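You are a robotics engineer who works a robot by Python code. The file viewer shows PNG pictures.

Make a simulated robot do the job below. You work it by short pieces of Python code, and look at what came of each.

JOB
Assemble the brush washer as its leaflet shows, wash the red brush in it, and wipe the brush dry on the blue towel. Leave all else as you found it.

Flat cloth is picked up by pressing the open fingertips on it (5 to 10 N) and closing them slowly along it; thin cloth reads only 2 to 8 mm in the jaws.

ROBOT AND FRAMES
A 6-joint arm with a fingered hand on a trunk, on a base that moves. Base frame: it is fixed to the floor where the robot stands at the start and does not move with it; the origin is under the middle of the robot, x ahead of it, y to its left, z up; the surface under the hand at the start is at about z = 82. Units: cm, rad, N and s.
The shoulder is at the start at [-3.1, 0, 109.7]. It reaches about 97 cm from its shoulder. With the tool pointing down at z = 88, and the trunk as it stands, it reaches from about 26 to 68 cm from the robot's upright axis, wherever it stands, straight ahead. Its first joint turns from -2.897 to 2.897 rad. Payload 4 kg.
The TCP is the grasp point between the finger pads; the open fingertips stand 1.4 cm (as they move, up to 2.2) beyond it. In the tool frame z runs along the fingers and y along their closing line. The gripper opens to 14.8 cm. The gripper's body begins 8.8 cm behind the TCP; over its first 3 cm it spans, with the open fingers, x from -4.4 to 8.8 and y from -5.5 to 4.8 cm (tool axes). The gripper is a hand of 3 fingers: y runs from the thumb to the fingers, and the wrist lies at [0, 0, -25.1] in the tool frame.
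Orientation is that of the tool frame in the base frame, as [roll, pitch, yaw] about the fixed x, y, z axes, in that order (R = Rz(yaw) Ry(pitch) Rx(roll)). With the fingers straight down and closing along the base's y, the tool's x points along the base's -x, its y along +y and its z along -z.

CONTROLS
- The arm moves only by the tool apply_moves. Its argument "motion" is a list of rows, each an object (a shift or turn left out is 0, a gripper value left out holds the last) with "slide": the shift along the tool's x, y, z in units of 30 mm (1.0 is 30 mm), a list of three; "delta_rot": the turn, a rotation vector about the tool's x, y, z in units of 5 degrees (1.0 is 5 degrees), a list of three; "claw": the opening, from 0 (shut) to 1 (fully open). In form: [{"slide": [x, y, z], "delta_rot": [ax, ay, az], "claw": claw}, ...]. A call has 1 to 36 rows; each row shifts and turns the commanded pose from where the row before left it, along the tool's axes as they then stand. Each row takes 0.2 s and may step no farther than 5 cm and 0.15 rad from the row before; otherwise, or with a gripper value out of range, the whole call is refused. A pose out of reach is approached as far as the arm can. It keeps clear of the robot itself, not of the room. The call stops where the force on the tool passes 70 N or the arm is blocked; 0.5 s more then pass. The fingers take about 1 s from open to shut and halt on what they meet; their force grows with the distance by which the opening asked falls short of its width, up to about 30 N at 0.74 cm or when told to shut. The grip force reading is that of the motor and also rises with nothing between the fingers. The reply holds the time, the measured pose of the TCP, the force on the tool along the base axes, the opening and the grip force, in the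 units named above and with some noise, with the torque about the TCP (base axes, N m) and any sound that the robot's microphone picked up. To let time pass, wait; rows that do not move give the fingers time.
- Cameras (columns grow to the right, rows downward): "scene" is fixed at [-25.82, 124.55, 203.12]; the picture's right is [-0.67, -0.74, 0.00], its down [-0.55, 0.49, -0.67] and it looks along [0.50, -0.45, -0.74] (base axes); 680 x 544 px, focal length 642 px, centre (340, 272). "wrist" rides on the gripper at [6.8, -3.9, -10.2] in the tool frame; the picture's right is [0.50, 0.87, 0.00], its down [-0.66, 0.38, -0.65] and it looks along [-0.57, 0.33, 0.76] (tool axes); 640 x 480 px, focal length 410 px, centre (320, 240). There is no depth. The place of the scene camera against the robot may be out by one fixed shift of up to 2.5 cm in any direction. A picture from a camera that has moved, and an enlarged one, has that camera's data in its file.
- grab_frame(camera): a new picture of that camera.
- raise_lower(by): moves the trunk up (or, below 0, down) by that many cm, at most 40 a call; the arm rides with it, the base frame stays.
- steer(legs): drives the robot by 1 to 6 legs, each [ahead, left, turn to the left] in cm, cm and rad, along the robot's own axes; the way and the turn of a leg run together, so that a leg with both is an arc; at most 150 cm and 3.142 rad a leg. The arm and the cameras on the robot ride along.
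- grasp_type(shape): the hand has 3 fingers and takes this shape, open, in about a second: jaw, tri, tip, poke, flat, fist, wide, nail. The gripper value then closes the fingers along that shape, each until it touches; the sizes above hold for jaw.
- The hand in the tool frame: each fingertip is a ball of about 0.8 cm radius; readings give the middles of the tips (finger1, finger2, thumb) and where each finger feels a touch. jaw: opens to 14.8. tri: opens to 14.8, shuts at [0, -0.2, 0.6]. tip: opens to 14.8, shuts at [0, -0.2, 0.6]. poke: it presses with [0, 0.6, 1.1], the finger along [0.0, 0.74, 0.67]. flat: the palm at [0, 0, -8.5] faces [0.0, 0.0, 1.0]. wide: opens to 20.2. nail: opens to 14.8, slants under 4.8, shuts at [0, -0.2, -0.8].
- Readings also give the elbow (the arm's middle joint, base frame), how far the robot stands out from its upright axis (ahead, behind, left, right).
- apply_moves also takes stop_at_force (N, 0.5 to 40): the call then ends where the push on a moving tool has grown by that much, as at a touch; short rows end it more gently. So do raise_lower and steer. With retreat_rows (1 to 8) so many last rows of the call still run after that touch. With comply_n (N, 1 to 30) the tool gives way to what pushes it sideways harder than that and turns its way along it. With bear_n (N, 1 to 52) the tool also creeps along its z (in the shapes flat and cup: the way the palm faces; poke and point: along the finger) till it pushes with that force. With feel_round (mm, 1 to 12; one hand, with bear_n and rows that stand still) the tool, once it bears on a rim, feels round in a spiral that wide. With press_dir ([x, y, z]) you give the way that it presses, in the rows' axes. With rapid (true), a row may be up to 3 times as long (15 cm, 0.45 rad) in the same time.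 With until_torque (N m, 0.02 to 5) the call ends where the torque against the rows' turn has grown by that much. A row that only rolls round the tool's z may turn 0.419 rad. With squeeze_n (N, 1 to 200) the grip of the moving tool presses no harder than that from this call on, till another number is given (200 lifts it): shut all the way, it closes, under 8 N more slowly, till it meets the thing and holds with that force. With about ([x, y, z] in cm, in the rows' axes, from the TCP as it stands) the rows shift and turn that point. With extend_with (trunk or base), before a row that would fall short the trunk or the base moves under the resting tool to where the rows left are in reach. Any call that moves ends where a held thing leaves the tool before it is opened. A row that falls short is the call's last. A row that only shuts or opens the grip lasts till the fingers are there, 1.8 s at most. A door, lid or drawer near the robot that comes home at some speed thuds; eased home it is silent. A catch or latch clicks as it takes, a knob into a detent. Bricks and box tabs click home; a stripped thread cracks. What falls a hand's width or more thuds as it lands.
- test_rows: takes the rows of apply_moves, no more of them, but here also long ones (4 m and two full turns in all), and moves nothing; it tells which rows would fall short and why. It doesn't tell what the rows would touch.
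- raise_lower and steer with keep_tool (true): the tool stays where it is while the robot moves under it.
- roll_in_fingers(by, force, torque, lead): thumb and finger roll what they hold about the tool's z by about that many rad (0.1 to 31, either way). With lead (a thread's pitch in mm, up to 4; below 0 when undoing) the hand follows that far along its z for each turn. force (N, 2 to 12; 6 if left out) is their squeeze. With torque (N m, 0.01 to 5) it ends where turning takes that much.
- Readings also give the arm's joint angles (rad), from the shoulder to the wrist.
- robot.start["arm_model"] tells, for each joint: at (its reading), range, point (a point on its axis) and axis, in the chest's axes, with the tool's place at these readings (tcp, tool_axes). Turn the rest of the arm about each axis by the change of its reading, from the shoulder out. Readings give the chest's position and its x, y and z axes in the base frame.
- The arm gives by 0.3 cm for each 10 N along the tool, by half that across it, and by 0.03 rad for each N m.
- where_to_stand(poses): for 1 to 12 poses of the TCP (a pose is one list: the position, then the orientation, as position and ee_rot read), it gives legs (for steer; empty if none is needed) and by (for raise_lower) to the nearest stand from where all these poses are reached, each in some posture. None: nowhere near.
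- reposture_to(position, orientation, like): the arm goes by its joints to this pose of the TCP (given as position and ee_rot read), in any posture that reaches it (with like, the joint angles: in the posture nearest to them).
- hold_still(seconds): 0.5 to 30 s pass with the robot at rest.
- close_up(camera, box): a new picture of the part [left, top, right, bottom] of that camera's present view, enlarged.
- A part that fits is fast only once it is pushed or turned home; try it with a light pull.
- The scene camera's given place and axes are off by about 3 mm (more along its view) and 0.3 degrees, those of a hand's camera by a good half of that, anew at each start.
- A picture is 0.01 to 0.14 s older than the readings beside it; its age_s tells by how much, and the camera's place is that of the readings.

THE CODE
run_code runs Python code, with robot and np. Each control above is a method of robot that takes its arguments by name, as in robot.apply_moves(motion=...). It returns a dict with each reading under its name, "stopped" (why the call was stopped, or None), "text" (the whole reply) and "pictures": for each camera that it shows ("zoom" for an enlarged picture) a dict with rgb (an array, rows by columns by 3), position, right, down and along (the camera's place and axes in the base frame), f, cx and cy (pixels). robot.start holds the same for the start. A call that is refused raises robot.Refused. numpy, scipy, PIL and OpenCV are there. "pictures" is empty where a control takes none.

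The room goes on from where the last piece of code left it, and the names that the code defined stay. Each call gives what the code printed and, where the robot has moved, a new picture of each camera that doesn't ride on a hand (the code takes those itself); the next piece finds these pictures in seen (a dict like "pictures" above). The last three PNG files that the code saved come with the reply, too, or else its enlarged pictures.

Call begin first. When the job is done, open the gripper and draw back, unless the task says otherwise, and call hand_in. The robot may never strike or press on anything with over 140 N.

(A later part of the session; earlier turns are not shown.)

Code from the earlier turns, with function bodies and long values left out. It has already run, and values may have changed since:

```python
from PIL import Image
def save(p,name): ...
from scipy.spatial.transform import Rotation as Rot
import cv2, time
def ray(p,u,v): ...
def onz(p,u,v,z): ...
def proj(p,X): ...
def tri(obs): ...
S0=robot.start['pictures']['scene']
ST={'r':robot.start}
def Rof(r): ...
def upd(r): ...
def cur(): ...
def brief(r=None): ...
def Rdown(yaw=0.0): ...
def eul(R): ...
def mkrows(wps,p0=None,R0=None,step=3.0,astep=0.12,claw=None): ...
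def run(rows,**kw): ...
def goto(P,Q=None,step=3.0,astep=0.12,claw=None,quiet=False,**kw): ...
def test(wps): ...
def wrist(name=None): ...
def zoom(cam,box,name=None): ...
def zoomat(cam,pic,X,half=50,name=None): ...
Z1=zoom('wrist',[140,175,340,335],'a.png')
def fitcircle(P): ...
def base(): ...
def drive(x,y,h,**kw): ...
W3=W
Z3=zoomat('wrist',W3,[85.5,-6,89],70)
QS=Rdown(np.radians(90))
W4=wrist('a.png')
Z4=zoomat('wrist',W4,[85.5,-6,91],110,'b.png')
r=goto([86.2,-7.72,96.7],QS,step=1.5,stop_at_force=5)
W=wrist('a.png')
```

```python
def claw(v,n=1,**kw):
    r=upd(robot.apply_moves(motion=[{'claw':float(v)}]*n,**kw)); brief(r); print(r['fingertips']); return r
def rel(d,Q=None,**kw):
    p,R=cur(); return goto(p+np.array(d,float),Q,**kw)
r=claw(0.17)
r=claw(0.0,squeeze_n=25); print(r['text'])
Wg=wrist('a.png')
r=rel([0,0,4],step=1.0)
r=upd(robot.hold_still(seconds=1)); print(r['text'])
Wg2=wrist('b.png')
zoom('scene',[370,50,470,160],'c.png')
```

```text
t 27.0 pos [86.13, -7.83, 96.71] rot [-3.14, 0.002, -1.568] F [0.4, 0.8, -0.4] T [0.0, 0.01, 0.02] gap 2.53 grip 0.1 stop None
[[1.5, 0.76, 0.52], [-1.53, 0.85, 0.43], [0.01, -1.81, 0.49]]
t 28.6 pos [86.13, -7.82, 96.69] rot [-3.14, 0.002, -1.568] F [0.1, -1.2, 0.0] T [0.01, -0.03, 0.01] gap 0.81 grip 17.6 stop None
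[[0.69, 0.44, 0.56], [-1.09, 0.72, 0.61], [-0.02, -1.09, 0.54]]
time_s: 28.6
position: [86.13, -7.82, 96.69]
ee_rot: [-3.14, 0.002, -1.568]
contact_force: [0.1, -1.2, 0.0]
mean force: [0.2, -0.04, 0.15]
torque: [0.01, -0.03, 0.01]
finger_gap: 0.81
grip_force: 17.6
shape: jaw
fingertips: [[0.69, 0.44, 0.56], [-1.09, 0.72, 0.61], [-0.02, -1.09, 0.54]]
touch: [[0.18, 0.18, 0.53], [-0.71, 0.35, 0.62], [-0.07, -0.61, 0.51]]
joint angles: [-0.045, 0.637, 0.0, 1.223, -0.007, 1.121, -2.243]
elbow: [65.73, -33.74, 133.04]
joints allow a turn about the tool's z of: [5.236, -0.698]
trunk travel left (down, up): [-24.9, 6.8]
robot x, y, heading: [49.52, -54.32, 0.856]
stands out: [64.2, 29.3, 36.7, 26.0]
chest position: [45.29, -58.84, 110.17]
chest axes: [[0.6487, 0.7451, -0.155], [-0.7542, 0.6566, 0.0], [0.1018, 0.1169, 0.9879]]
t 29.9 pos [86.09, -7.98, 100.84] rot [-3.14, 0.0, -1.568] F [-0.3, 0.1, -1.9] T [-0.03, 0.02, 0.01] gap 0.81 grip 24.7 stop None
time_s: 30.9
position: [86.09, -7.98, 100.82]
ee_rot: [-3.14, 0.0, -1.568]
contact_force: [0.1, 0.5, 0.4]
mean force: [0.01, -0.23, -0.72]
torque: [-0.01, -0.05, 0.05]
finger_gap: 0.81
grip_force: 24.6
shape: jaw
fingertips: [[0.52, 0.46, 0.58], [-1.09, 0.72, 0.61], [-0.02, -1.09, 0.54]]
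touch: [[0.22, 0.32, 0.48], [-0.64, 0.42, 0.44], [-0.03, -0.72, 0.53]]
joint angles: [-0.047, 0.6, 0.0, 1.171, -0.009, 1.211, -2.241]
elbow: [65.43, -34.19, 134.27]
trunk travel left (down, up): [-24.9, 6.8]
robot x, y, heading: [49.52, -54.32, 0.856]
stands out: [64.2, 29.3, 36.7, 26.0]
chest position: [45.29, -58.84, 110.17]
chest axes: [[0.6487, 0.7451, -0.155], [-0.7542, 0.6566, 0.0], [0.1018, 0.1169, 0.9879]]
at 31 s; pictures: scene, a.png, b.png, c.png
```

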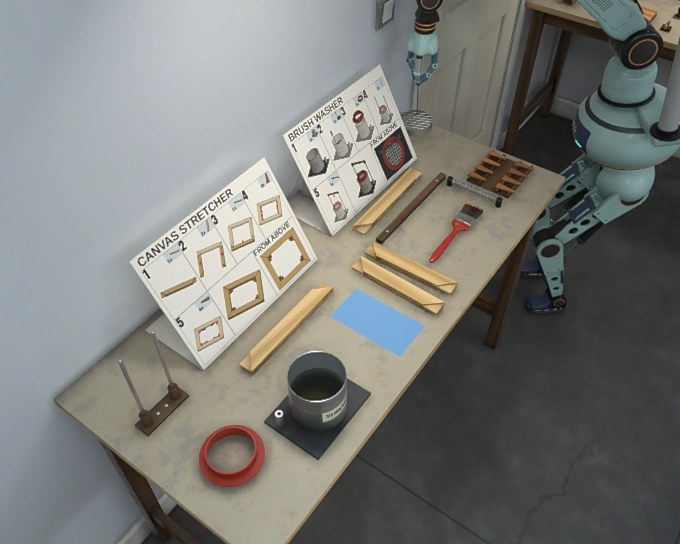

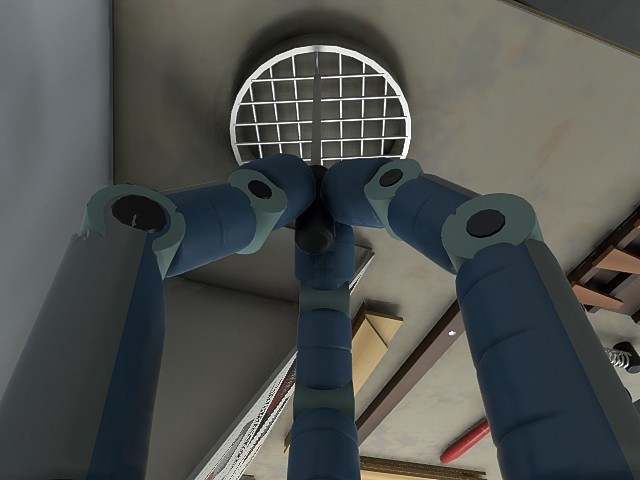

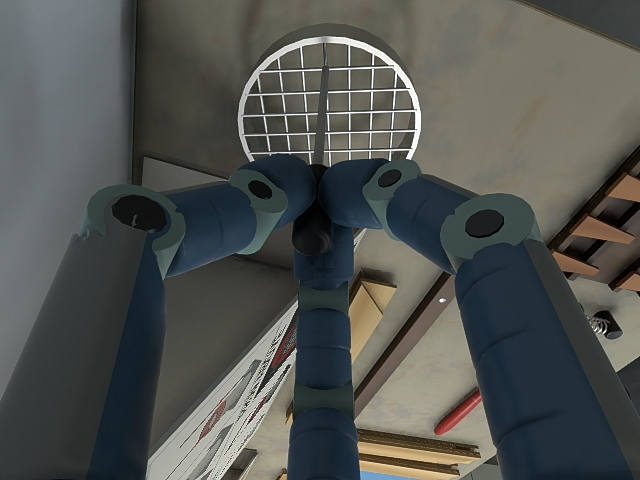

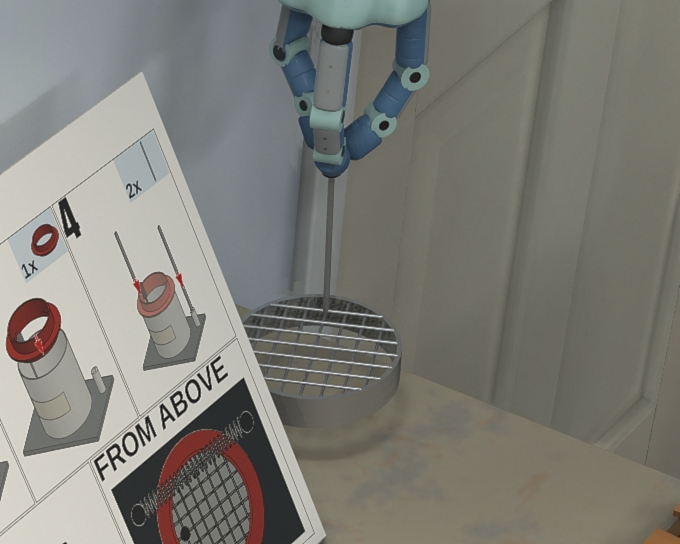

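```python
Za=zoom('wrist',[220,10,440,175],'a.png')
r=upd(robot.hold_still(seconds=5)); brief(); print(r['fingertips'])
Zb=zoom('wrist',[220,10,440,175],'b.png')
print(np.abs(Za['rgb'].astype(float)-Zb['rgb']).mean())
```

```text
t 35.9 pos [86.09, -7.98, 100.82] rot [-3.14, 0.0, -1.568] F [0.1, 0.6, -0.4] T [-0.01, 0.0, -0.03] gap 0.82 grip 24.5 stop None
[[0.52, 0.46, 0.58], [-1.09, 0.72, 0.61], [-0.02, -1.09, 0.54]]
23.677830946180556
at 36 s; pictures: scene, a.png, b.png
```

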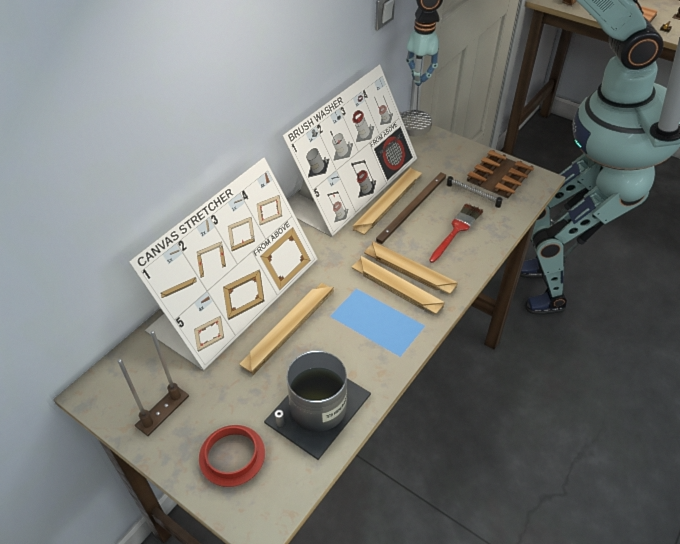

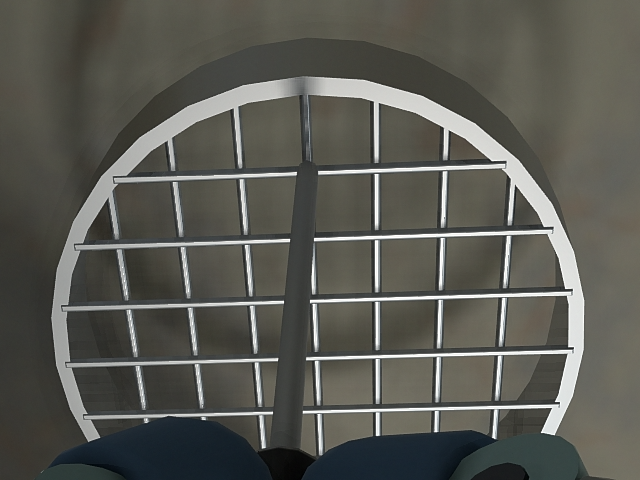

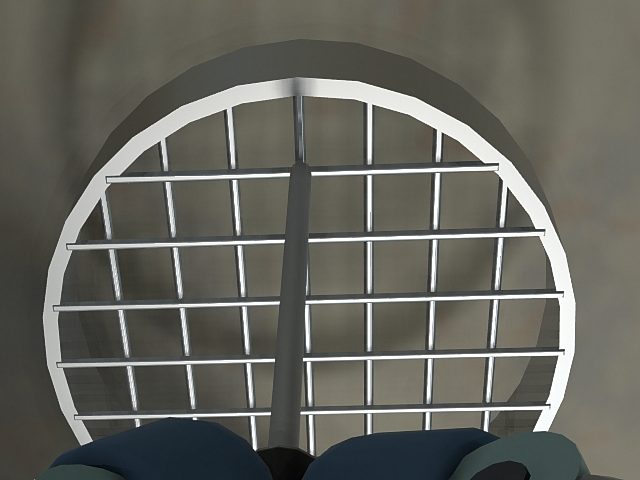

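```python
r=goto([84,-11,108],QS,step=1.5)
r=goto([74.5,-25.5,118],QS,step=2)
r=drive(5,-58,0.856)
r=drive(5,-58,0.216)
zoom('wrist',[220,10,440,175],'a.png')
```

```text
t 37.7 pos [84.06, -11.28, 107.99] rot [3.131, 0.002, -1.577] F [-0.3, -0.1, -0.8] T [0.02, 0.02, 0.0] gap 0.81 grip 25.3 stop None
t 40.2 pos [74.47, -25.46, 118.0] rot [-3.141, 0.0, -1.569] F [-0.7, -0.5, -0.5] T [0.02, -0.03, 0.0] gap 0.81 grip 25.0 stop None
t 44.2 pos [29.77, -28.42, 118.05] rot [3.14, -0.002, -1.57] F [-0.4, 0.4, -1.2] T [-0.06, -0.03, -0.02] gap 0.81 grip 25.2 stop None
base [5.02, -56.84, 0.846]
t 47.2 pos [41.85, -49.85, 118.25] rot [-3.141, -0.002, -2.201] F [0.1, -0.2, -0.9] T [-0.03, -0.01, 0.01] gap 0.74 grip 25.2 stop None
base [4.53, -58.38, 0.219]
at 47 s; pictures: scene, a.png
```

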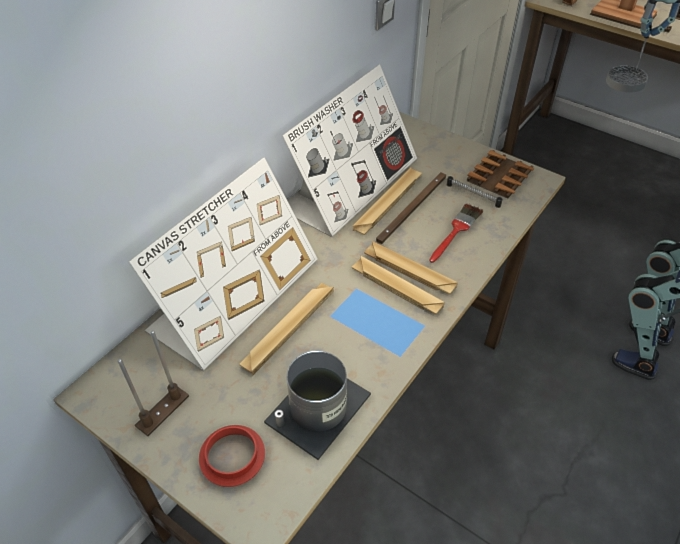

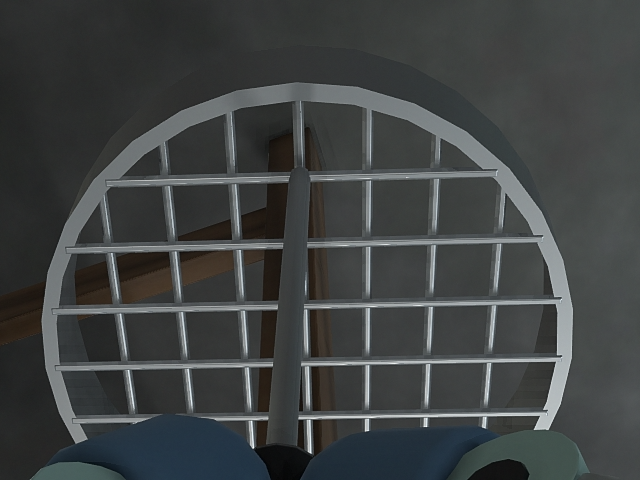

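```python
r=drive(-13,55,0.216)
P1=wrist('a.png')
SP=zoom('scene',[250,335,390,470],'b.png')
```

```text
t 58.1 pos [24.08, 62.19, 117.99] rot [-3.141, -0.002, -2.201] F [0.4, -0.6, -0.8] T [-0.03, 0.01, 0.0] gap 0.81 grip 24.8 stop None
base [-13.26, 54.12, 0.22]
at 58 s; pictures: scene, a.png, b.png
```

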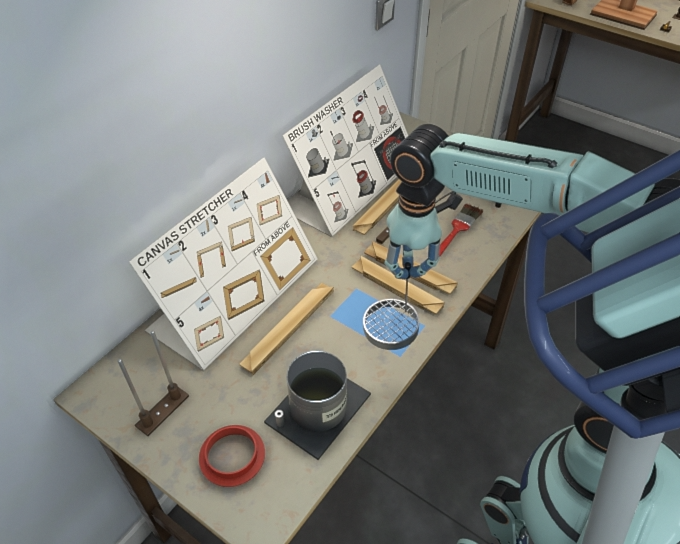

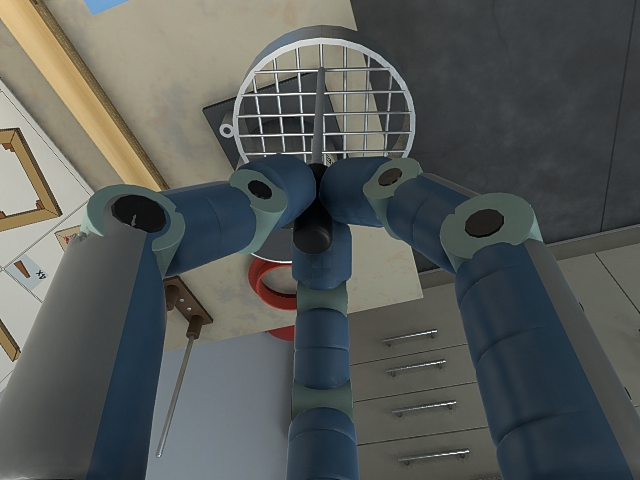

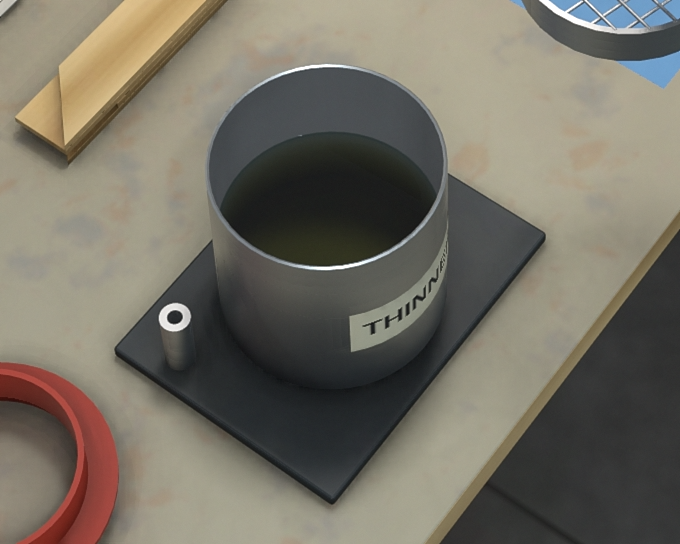

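```python
p,R=cur()
CAMP=R.T@(np.array(P1['position'])-p); CAMR=R.T@np.array([P1['right'],P1['down'],P1['along']]).T
print(CAMP,CAMR)
def viewpose(X,u,v,Q,z=None,d=None):
    dirc=Q@CAMR@np.array([(u-320)/409.8,(v-240)/409.8,1.0]); dirc/=np.linalg.norm(dirc)
    X=np.array(X,float); off=Q@CAMP
    if d is None: d=(X[2]-(z+off[2]))/dirc[2]
    return X-dirc*d-off
POT=np.array([29.7,80.9,95.])
Q=Rdown(np.radians(0)); P=viewpose(POT,520,85,Q,z=116); print(P)
goto(P,Q,step=2,astep=0.08); P2=wrist('a.png')
Q=Rdown(np.radians(-100)); P=viewpose(POT,120,85,Q,z=116); print(P)
test([(P,Q)])
Q=Rdown(np.radians(-60)); P=viewpose(POT,120,85,Q,z=116); print(P)
```

```text
[  6.8   -3.83 -10.35] [[ 0.5  -0.65 -0.57]
 [ 0.87  0.38  0.33]
 [ 0.   -0.65  0.76]]
[ 34.17  65.84 116.  ]
t 61.0 pos [34.1, 65.76, 115.98] rot [3.138, 0.001, 3.141] F [0.6, -0.9, -1.0] T [-0.01, 0.0, 0.01] gap 0.81 grip 25.2 stop None
[ 42.73  89.58 116.  ]
would fall short: row 4, 5 (row 4: the arm is stretched; short by 0.4 cm and 0.017 rad; no clear posture reaches the last pose from here; it does with the base 20.0 cm ahead and 0.0 to the left; it does with the tool turned by [0.297, -0.436, 0.0] rad about the base axes; with extend_with the robot looks for a place from which the rows are in reach)
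fingertips at the last pose, as now bent (base frame): [[43.4, 90.4, 115.6], [43.3, 88.6, 115.6], [41.8, 90.0, 115.6]]
[ 34.1   95.92 116.  ]
at 61 s; pictures: scene, a.png
```

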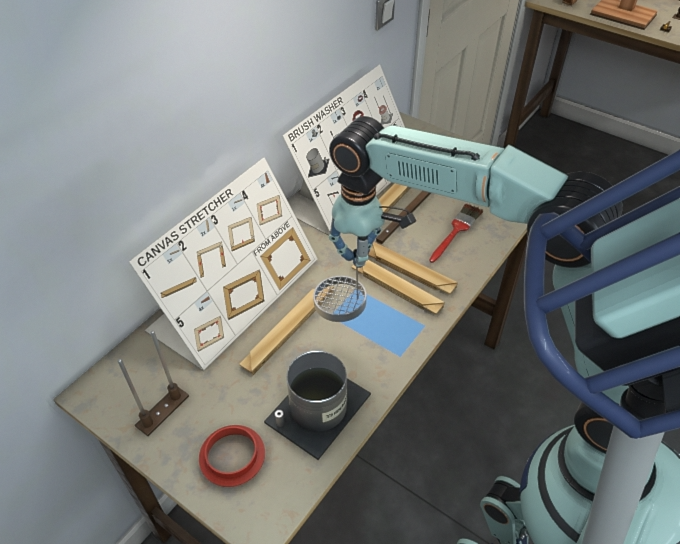

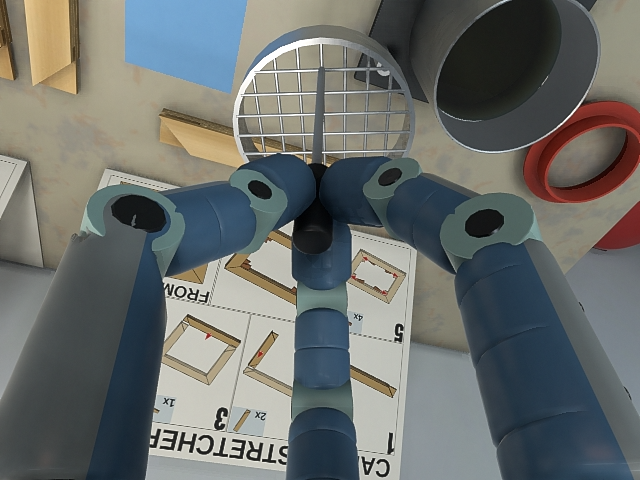

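```python
ZP2=zoom('wrist',[400,0,640,180],'a.png')
drive(-10.5,62,0.216)
Q=Rdown(np.radians(-108)); P=viewpose(POT,520,90,Q,z=116); print(P)
goto(P,Q,step=2,astep=0.08); print(ST['r']['joint angles']); P3=wrist('b.png'); ZP3=zoom('wrist',[400,0,640,180],'c.png')
```

```text
t 62.9 pos [36.95, 73.48, 116.09] rot [3.141, -0.002, 3.14] F [0.8, 0.6, -0.5] T [-0.03, 0.06, 0.02] gap 0.81 grip 24.8 stop None
base [-10.44, 62.18, 0.22]
[ 13.8   81.66 116.  ]
t 68.2 pos [13.78, 81.7, 115.84] rot [-3.138, -0.007, 1.259] F [0.7, -0.6, -0.3] T [0.04, 0.01, 0.0] gap 0.81 grip 25.3 stop None
[-0.499, -0.246, 0.0, 1.97, -0.072, 1.279, 1.045]
at 68 s; pictures: scene, a.png, b.png, c.png
```

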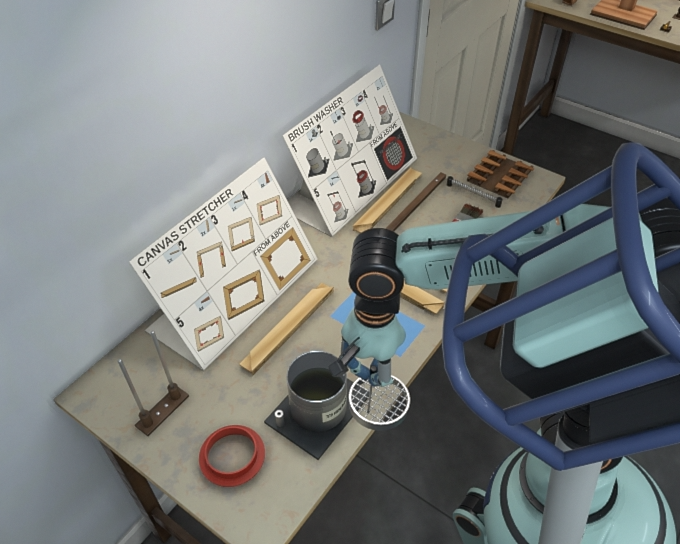

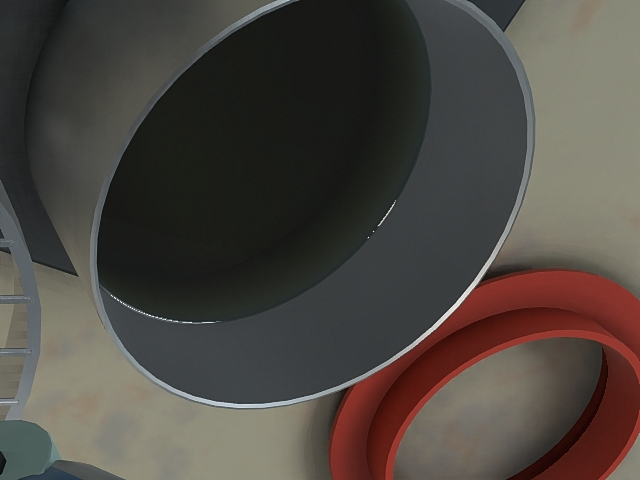

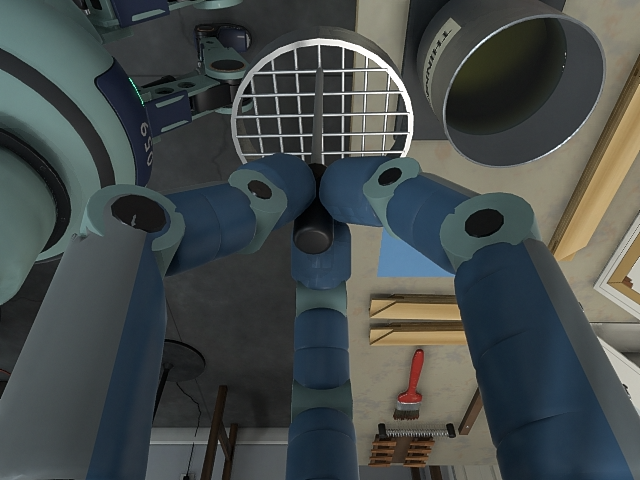

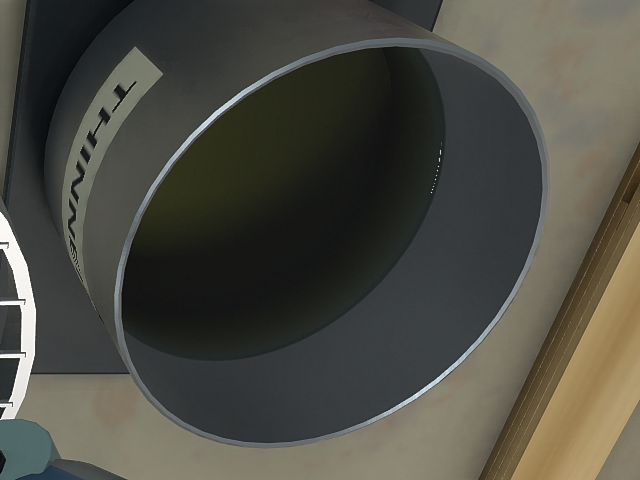

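```python
from scipy.optimize import least_squares
def fit3(views,x0):
    def res(x):
        return np.concatenate([[np.linalg.norm(onz(p,u,v,x[2])[:2]-x[:2])-x[3] for u,v in pts] for p,pts in views])
    s=least_squares(res,x0); return s.x,np.std(s.fun)
v2=[(93,250),(110,175),(180,75),(280,3),(497,30),(531,120),(505,238),(440,322),(350,384),(250,406),(165,385),(110,325)]
v3=[(118,300),(140,213),(225,108),(320,55),(405,42),(500,75),(545,170),(520,272),(440,378),(350,428),(260,445),(175,422),(128,360)]
vs=[(328,66),(208,170),(446,165),(325,268),(243,95),(410,93),(245,242),(410,238)]
print(fit3([(ZP2,v2),(ZP3,v3)],[29.7,81,95,6]))
print(fit3([(ZP2,v2),(ZP3,v3),(SP,vs)],[29.7,81,95,6]))
print(fit3([(ZP2,[(101,285),(150,315),(210,322),(300,296),(380,222),(420,150),(430,80),(408,5)]),(ZP3,[(125,332),(210,360),(320,327),(400,252),(440,165),(440,90)])],[29.7,81,91,6]))
# sieve in hand
Zs=zoom('wrist',[220,10,440,175],'a.png')
```

```text
(array([29.74, 80.45, 95.09,  5.87]), np.float64(0.04177622449180217))
(array([29.81, 80.61, 94.83,  5.91]), np.float64(0.17381227103088695))
(array([29.73, 80.49, 89.17,  5.78]), np.float64(0.047581303595577426))
at 68 s; pictures: a.png
```

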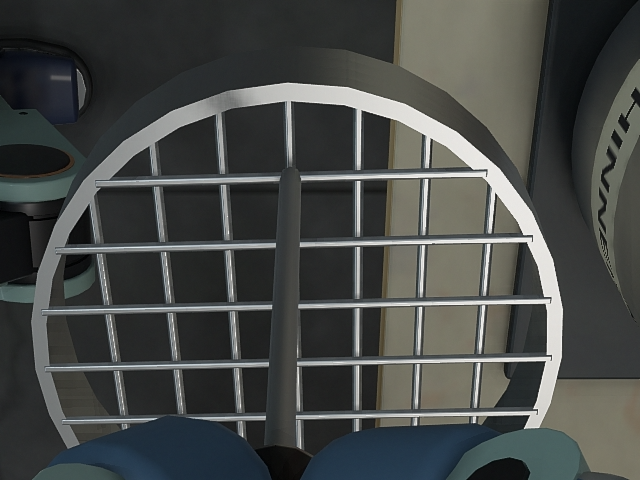

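```python
p,R=cur()
rim=[(32,317),(52,232),(100,165),(165,113),(288,83),(350,87),(410,108),(505,186),(551,258),(563,340),(550,412),(38,388),(62,440)]
# model: origin at grip point on handle axis; z up; centre at (3.72,0,-11.95)
az=np.radians(-108+30)
def model(x):
    Rm=Rot.from_rotvec([x[0],x[1],0]).as_matrix()@Rot.from_euler('z',az+x[2]).as_matrix()
    G=p+R@np.array([-0.15,0.0,0.55])
    return Rm,G
def res(x):
    Rm,G=model(x); C=G+Rm@np.array([3.72,0,-11.9+x[3]]); n=Rm[:,2]; out=[]
    for u,v in rim:
        o,d=ray(Zs,u,v); X=o+d*((C-o)@n)/(d@n); out.append(np.linalg.norm(X-C)-5.43)
    out+=list((proj(Zs,G+Rm@np.array([0,0,-11.9+x[3]]))-np.array([290,176]))/50)
    out.append(x[3]*0.1)
    return np.array(out)
s=least_squares(res,[0,0,0,0]); print(np.degrees(s.x[:3]),s.x[3],s.fun)
Rm,G=model(s.x); C=G+Rm@np.array([3.72,0,-11.9+s.x[3]-1.1])
SV_C=R.T@(C-p); SV_R=R.T@Rm; print(SV_C,SV_R)
```

```text
[1.88 0.92 1.79] 0.08194325254604791 [-0.01  0.01 -0.01  0.04 -0.    0.   -0.04 -0.13 -0.02  0.02  0.1   0.02
 -0.04  0.03  0.11  0.01]
[-3.07  1.67 13.57] [[-0.85  0.52 -0.02]
 [ 0.52  0.85  0.02]
 [ 0.03  0.01 -1.  ]]
at 68 s; pictures: none, as the robot has not moved
```

```python
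POT=np.array([29.74,80.45,95.1])
Qs=Rot.from_euler('z',np.radians(-77.5)).as_matrix()@SV_R.T
def svpose(z): return np.array([POT[0],POT[1],z])-Qs@SV_C
print(svpose(98),eul(Qs))
goto(svpose(102),Qs,step=2)
goto(svpose(97.5),Qs,step=1.0)
W=wrist(); zoom('wrist',[200,0,460,195],'a.png'); zoom('scene',[250,300,390,440],'b.png')
```

```text
[ 28.98  84.24 111.46] [3.1198952364969554, 0.019301794251467275, 1.2363517838401044]
t 70.3 pos [29.11, 84.17, 115.56] rot [3.122, 0.028, 1.233] F [0.2, -0.4, -1.1] T [0.01, -0.03, -0.04] gap 0.81 grip 24.8 stop None
t 71.8 pos [28.85, 84.09, 111.01] rot [3.119, 0.019, 1.235] F [-0.3, -1.1, -0.5] T [0.03, 0.03, 0.0] gap 0.81 grip 25.0 stop None
at 72 s; pictures: scene, a.png, b.png
```

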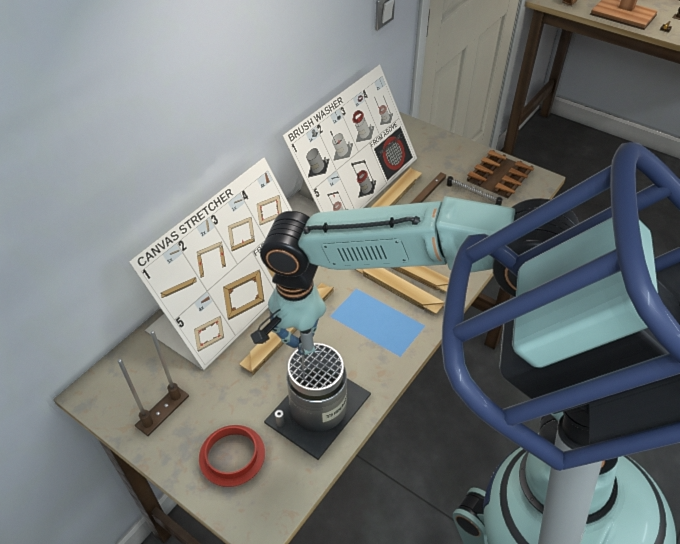

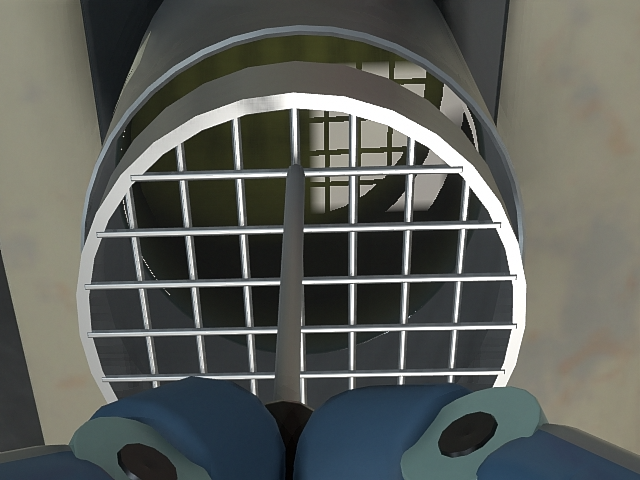

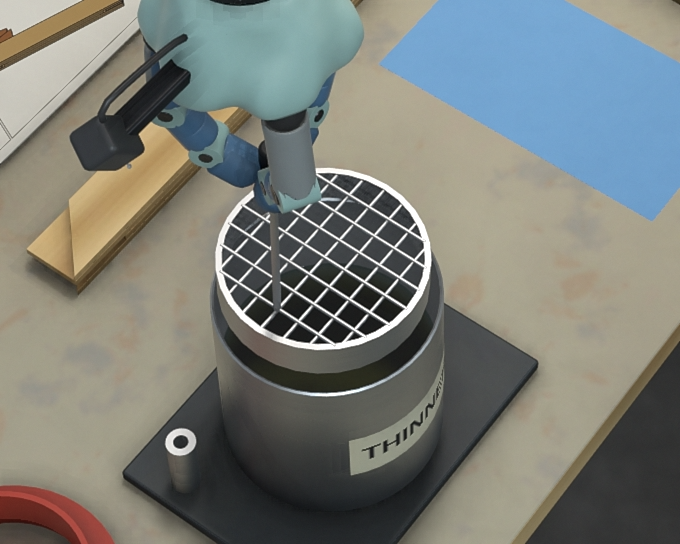

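```python
r=goto(svpose(93),Qs,step=0.4,stop_at_force=3)
zoom('wrist',[200,0,460,195],'a.png')
if not r['stopped']:
    r=goto(svpose(86),Qs,step=0.4,stop_at_force=3)
zoom('wrist',[160,0,480,240],'b.png'); zoom('scene',[250,300,390,440],'c.png')
```

```text
t 73.5 pos [28.93, 84.15, 109.58] rot [3.12, 0.019, 1.233] F [0.1, -0.2, 0.2] T [0.03, 0.03, 0.01] gap 0.82 grip 24.9 stop stopped in row 6: the force on the tool changed by as much as was asked; the commanded pose now lies on the row's line, as far along as the tool got
at 73 s; pictures: scene, a.png, b.png, c.png
```

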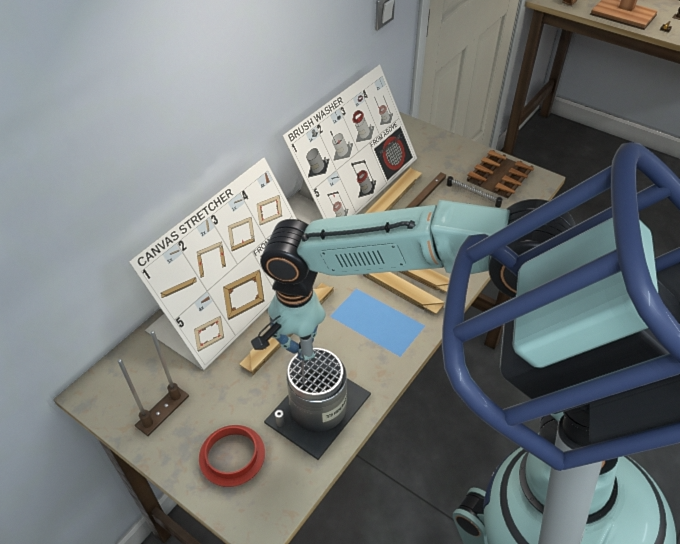

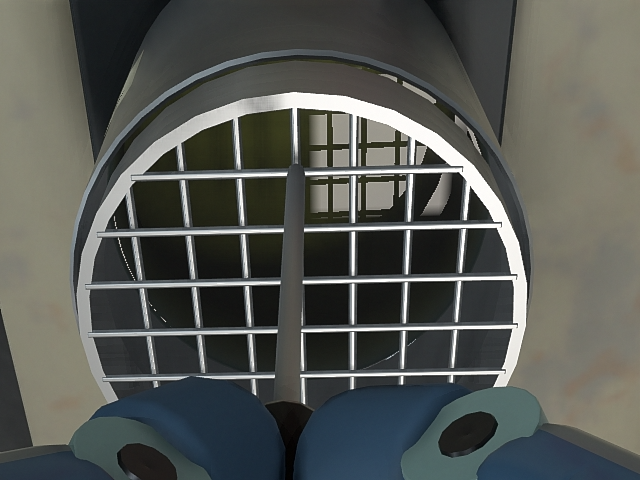

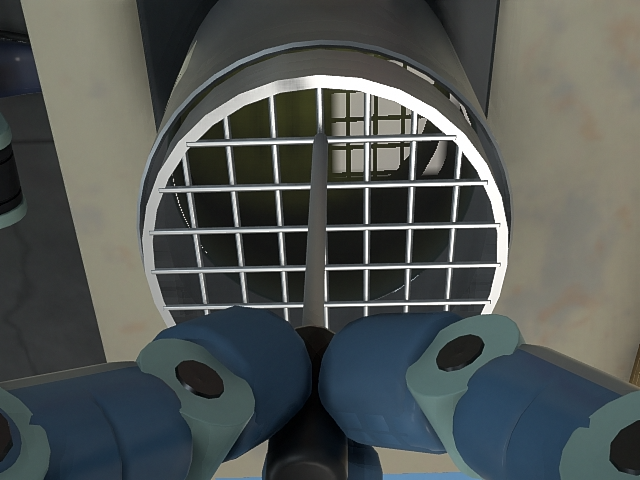

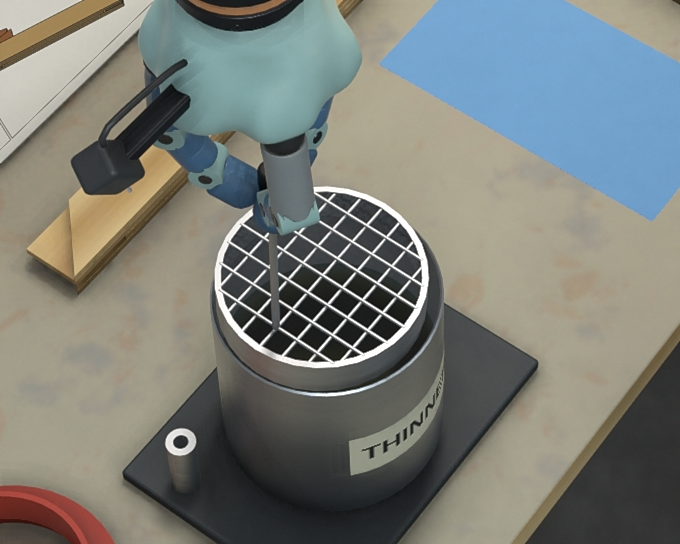

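```python
sh=0.25*np.array([np.cos(np.radians(-77.5)),np.sin(np.radians(-77.5)),0])
r=goto(svpose(96.8)+sh,Qs,step=0.4)
r=goto(svpose(93)+sh,Qs,step=0.3,stop_at_force=3)
zoom('wrist',[200,0,460,195],'a.png'); zoom('scene',[250,300,390,440],'c.png')
```

```text
t 74.3 pos [29.08, 84.13, 110.14] rot [3.118, 0.017, 1.233] F [0.5, -0.2, -0.6] T [0.08, 0.03, -0.01] gap 0.82 grip 25.1 stop None
t 75.9 pos [28.98, 84.24, 109.32] rot [3.119, 0.018, 1.243] F [0.5, -0.5, -0.6] T [0.03, -0.02, 0.0] gap 0.83 grip 25.0 stop stopped in row 5: the force on the tool changed by as much as was asked; the commanded pose now lies on the row's line, as far along as the tool got
at 76 s; pictures: scene, a.png, c.png
```

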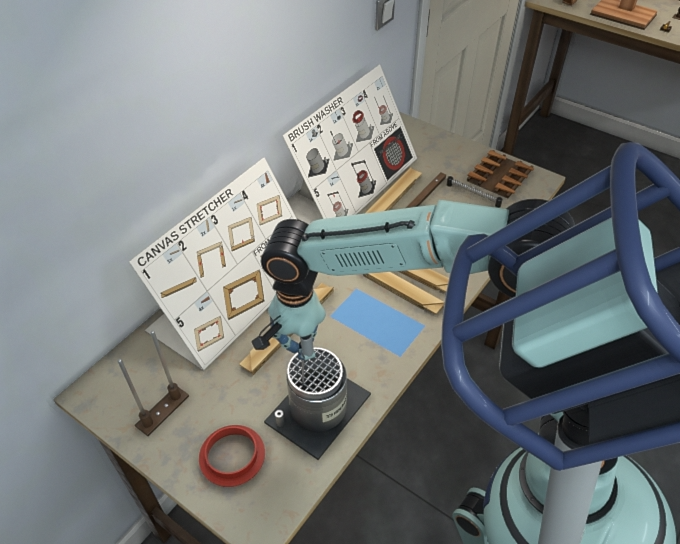

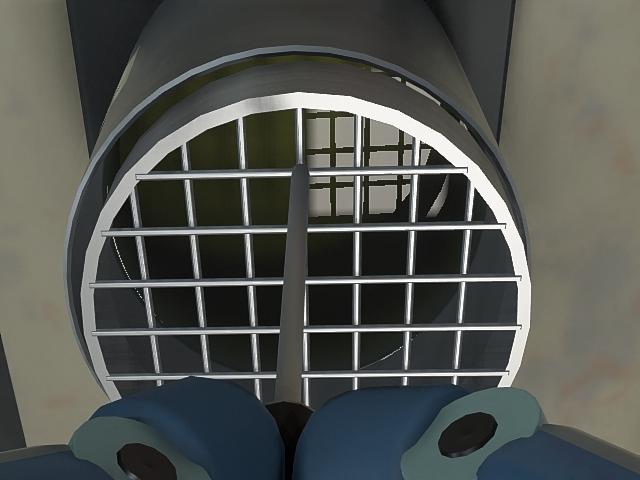

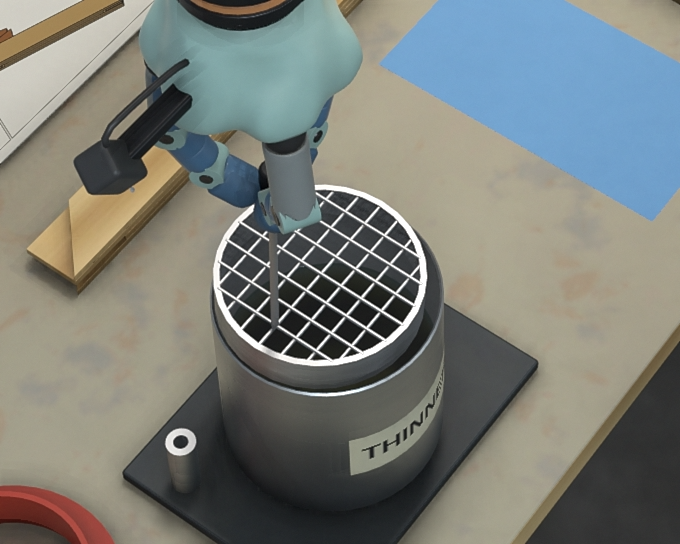

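```python
r=rel([0,0,0.6],step=0.3)
A=zoom('wrist',[200,0,460,195],'a.png'); B=zoom('scene',[270,335,365,415],'b.png')
def overlay(pic,curves,name,scale=1):
    im=np.ascontiguousarray(pic['rgb']).copy()
    if scale!=1: im=cv2.resize(im,None,fx=scale,fy=scale,interpolation=cv2.INTER_CUBIC)
    cols=[(255,0,0),(0,255,0),(0,128,255),(255,255,0),(255,0,255),(0,255,255)]
    for i,c in enumerate(curves):
        for u,v in proj(pic,np.atleast_2d(c)):
            if abs(u)<5000 and abs(v)<5000: cv2.circle(im,(int(round(u*scale)),int(round(v*scale))),1,cols[i%6],-1)
    Image.fromarray(im).save(name)
def circ(c,r,n=60,R=np.eye(3)):
    t=np.linspace(0,2*np.pi,n,endpoint=False); return np.array(c)+(R@np.array([r*np.cos(t),r*np.sin(t),0*t])).T
p,R=cur(); C=p+R@SV_C
overlay(A,[circ(POT,5.87),circ(C+[0,0,1.1],5.43),circ(C-[0,0,1.1],5.43)],'a.png')
overlay(B,[circ(POT,5.87),circ(C+[0,0,1.1],5.43),circ(C-[0,0,1.1],5.43)],'b.png'); print(C)
```

```text
t 76.8 pos [29.05, 84.19, 109.79] rot [3.119, 0.018, 1.243] F [-0.1, -0.4, -1.1] T [0.03, 0.02, 0.03] gap 0.83 grip 24.8 stop None
[29.86 80.42 96.32]
at 77 s; pictures: scene, a.png, b.png
```

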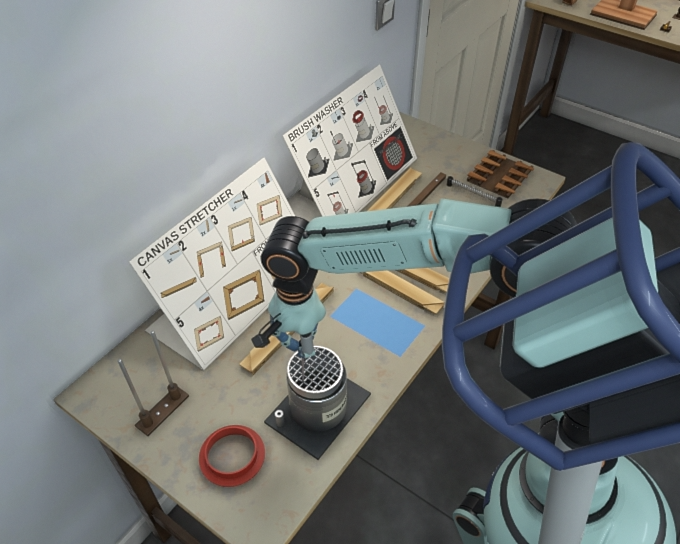

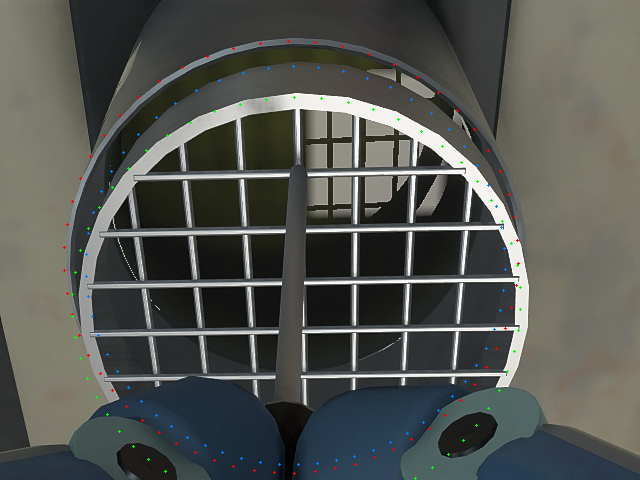

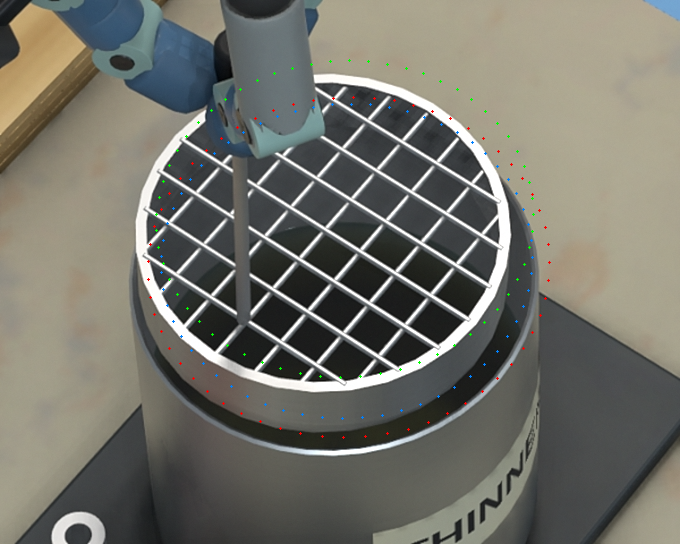

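```python
r=rel([-0.22,-0.1,0.0],step=0.3)
A=zoom('wrist',[200,0,460,195],'a.png')
r=rel([0,0,-3],step=0.25,stop_at_force=3)
zoom('wrist',[200,0,460,195],'b.png'); zoom('scene',[270,335,365,415],'c.png')
```

```text
t 77.5 pos [28.88, 84.11, 109.96] rot [3.119, 0.018, 1.243] F [0.2, 0.3, -0.9] T [-0.02, 0.04, 0.04] gap 0.83 grip 24.9 stop None
t 80.4 pos [28.8, 84.08, 106.93] rot [3.119, 0.018, 1.243] F [0.1, -0.8, -1.2] T [0.04, 0.04, 0.01] gap 0.83 grip 25.1 stop None
at 80 s; pictures: scene, a.png, b.png, c.png
```

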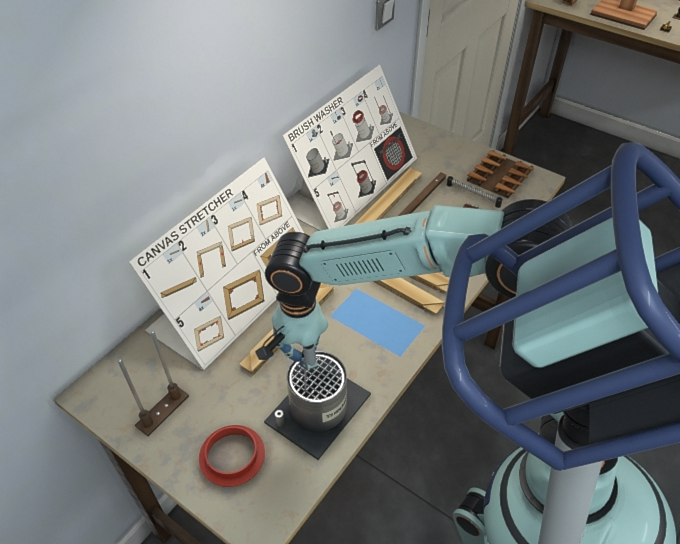

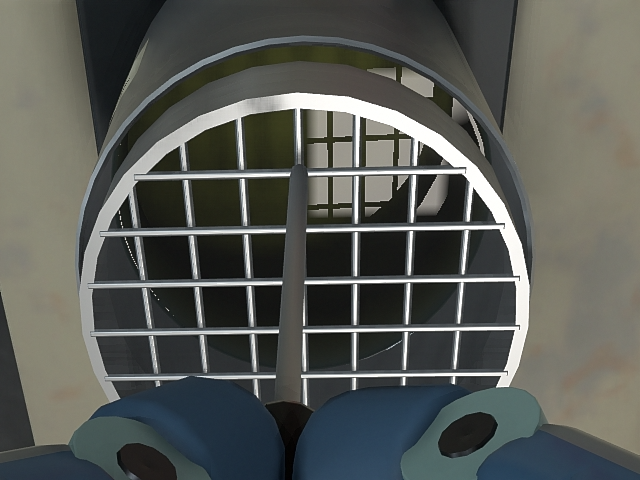

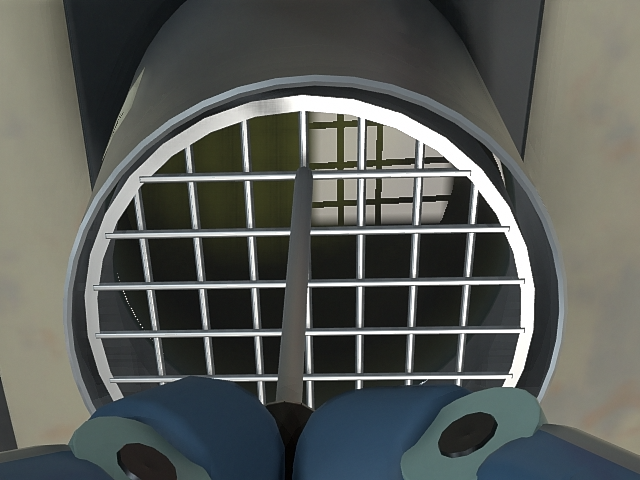

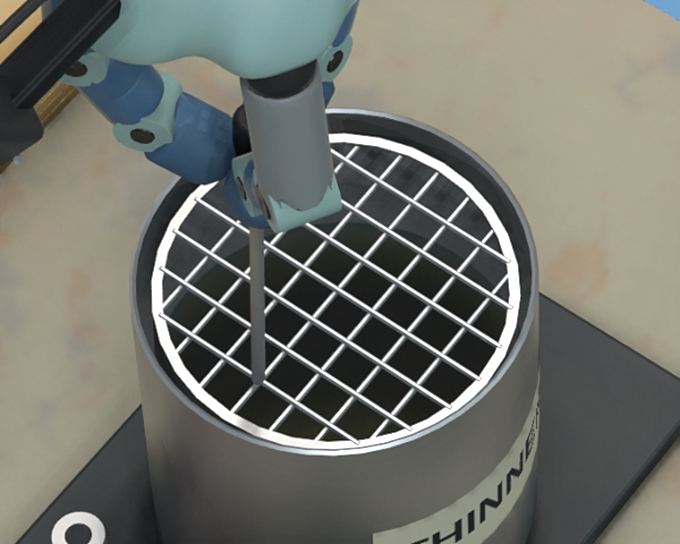

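```python
r=rel([0.05,0,-7.5],step=0.4,stop_at_force=3)
if not r['stopped']: r=rel([0,0,-2.6],step=0.15,stop_at_force=3)
wrist('b.png'); zoom('scene',[260,320,375,430],'c.png')
```

```text
t 84.7 pos [28.73, 84.06, 99.41] rot [3.119, 0.018, 1.243] F [-0.3, 0.5, -1.4] T [0.0, -0.04, 0.0] gap 0.77 grip 24.5 stop None
t 87.8 pos [28.78, 83.97, 97.96] rot [3.119, 0.018, 1.243] F [1.3, 0.6, 0.9] T [-0.01, -0.02, 0.05] gap 0.77 grip 24.5 stop stopped in row 13: the force on the tool changed by as much as was asked; the commanded pose now lies on the row's line, as far along as the tool got
at 88 s; pictures: scene, b.png, c.png
```

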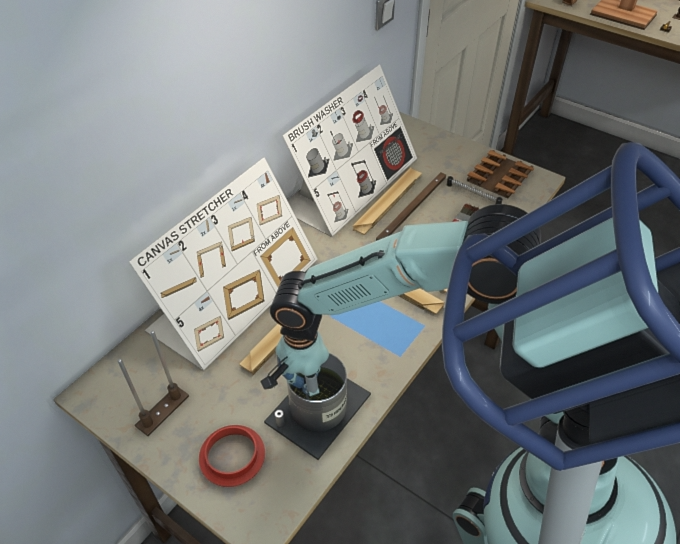

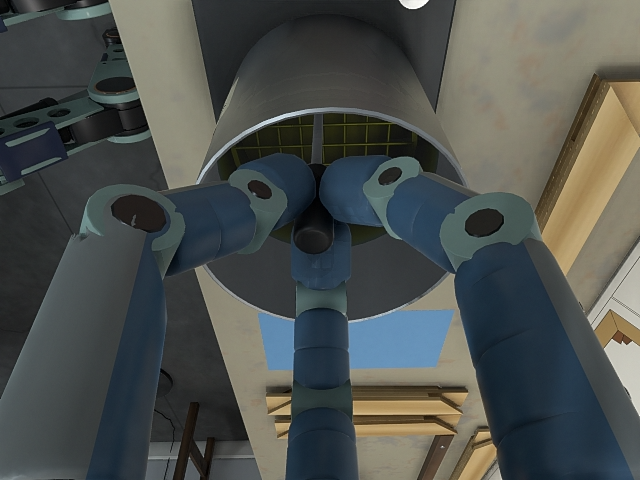

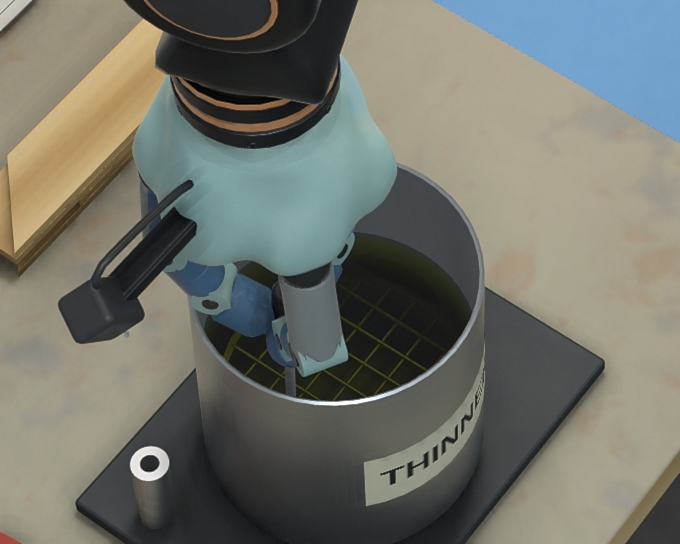

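```python
claw(0.12); claw(0.3)
r=rel([0,0,10],step=1.5)
claw(1.0)
A=wrist('a.png')
RING=np.array([32.7,101.2,84.5])
Q=Rdown(np.radians(45)); P=viewpose(RING,320,170,Q,z=108); print(P)
r=goto(P,Q); R1=wrist('b.png'); print(r['joint angles'])
zoom('scene',[185,410,280,500],'c.png')
```

```text
t 89.0 pos [28.72, 83.99, 97.99] rot [3.12, 0.02, 1.242] F [-0.3, -0.5, -0.2] T [0.0, -0.03, 0.0] gap 1.5 grip 0.1 stop None
[[1.15, 0.62, 0.6], [-1.39, 0.82, 0.66], [0.03, -1.5, 0.58]]
t 89.8 pos [28.72, 83.99, 98.0] rot [3.119, 0.018, 1.244] F [-0.1, 0.2, 0.1] T [0.01, 0.0, -0.02] gap 4.51 grip 0.1 stop None
[[2.61, 1.55, 0.55], [-2.54, 1.53, 0.67], [-0.01, -2.97, 0.6]]
t 91.6 pos [28.79, 83.88, 108.04] rot [3.119, 0.018, 1.244] F [0.5, -1.3, -0.3] T [0.01, -0.02, -0.03] gap 4.52 grip 0.2 stop None
t 93.0 pos [28.79, 83.88, 108.0] rot [3.119, 0.018, 1.244] F [0.0, -0.6, -0.1] T [0.04, 0.03, 0.01] gap 14.65 grip 0.0 stop None
[[7.06, 4.14, 0.57], [-7.15, 4.13, 0.6], [0.02, -8.2, 0.57]]
[ 29.47  88.97 108.  ]
t 98.0 pos [29.36, 89.07, 108.14] rot [-3.138, 0.001, -2.357] F [-0.1, -0.2, -0.8] T [0.0, 0.0, 0.01] gap 14.65 grip 0.0 stop None
[-0.394, 0.244, 0.0, 1.578, -0.068, 1.176, -1.719]
at 98 s; pictures: scene, a.png, b.png, c.png
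```

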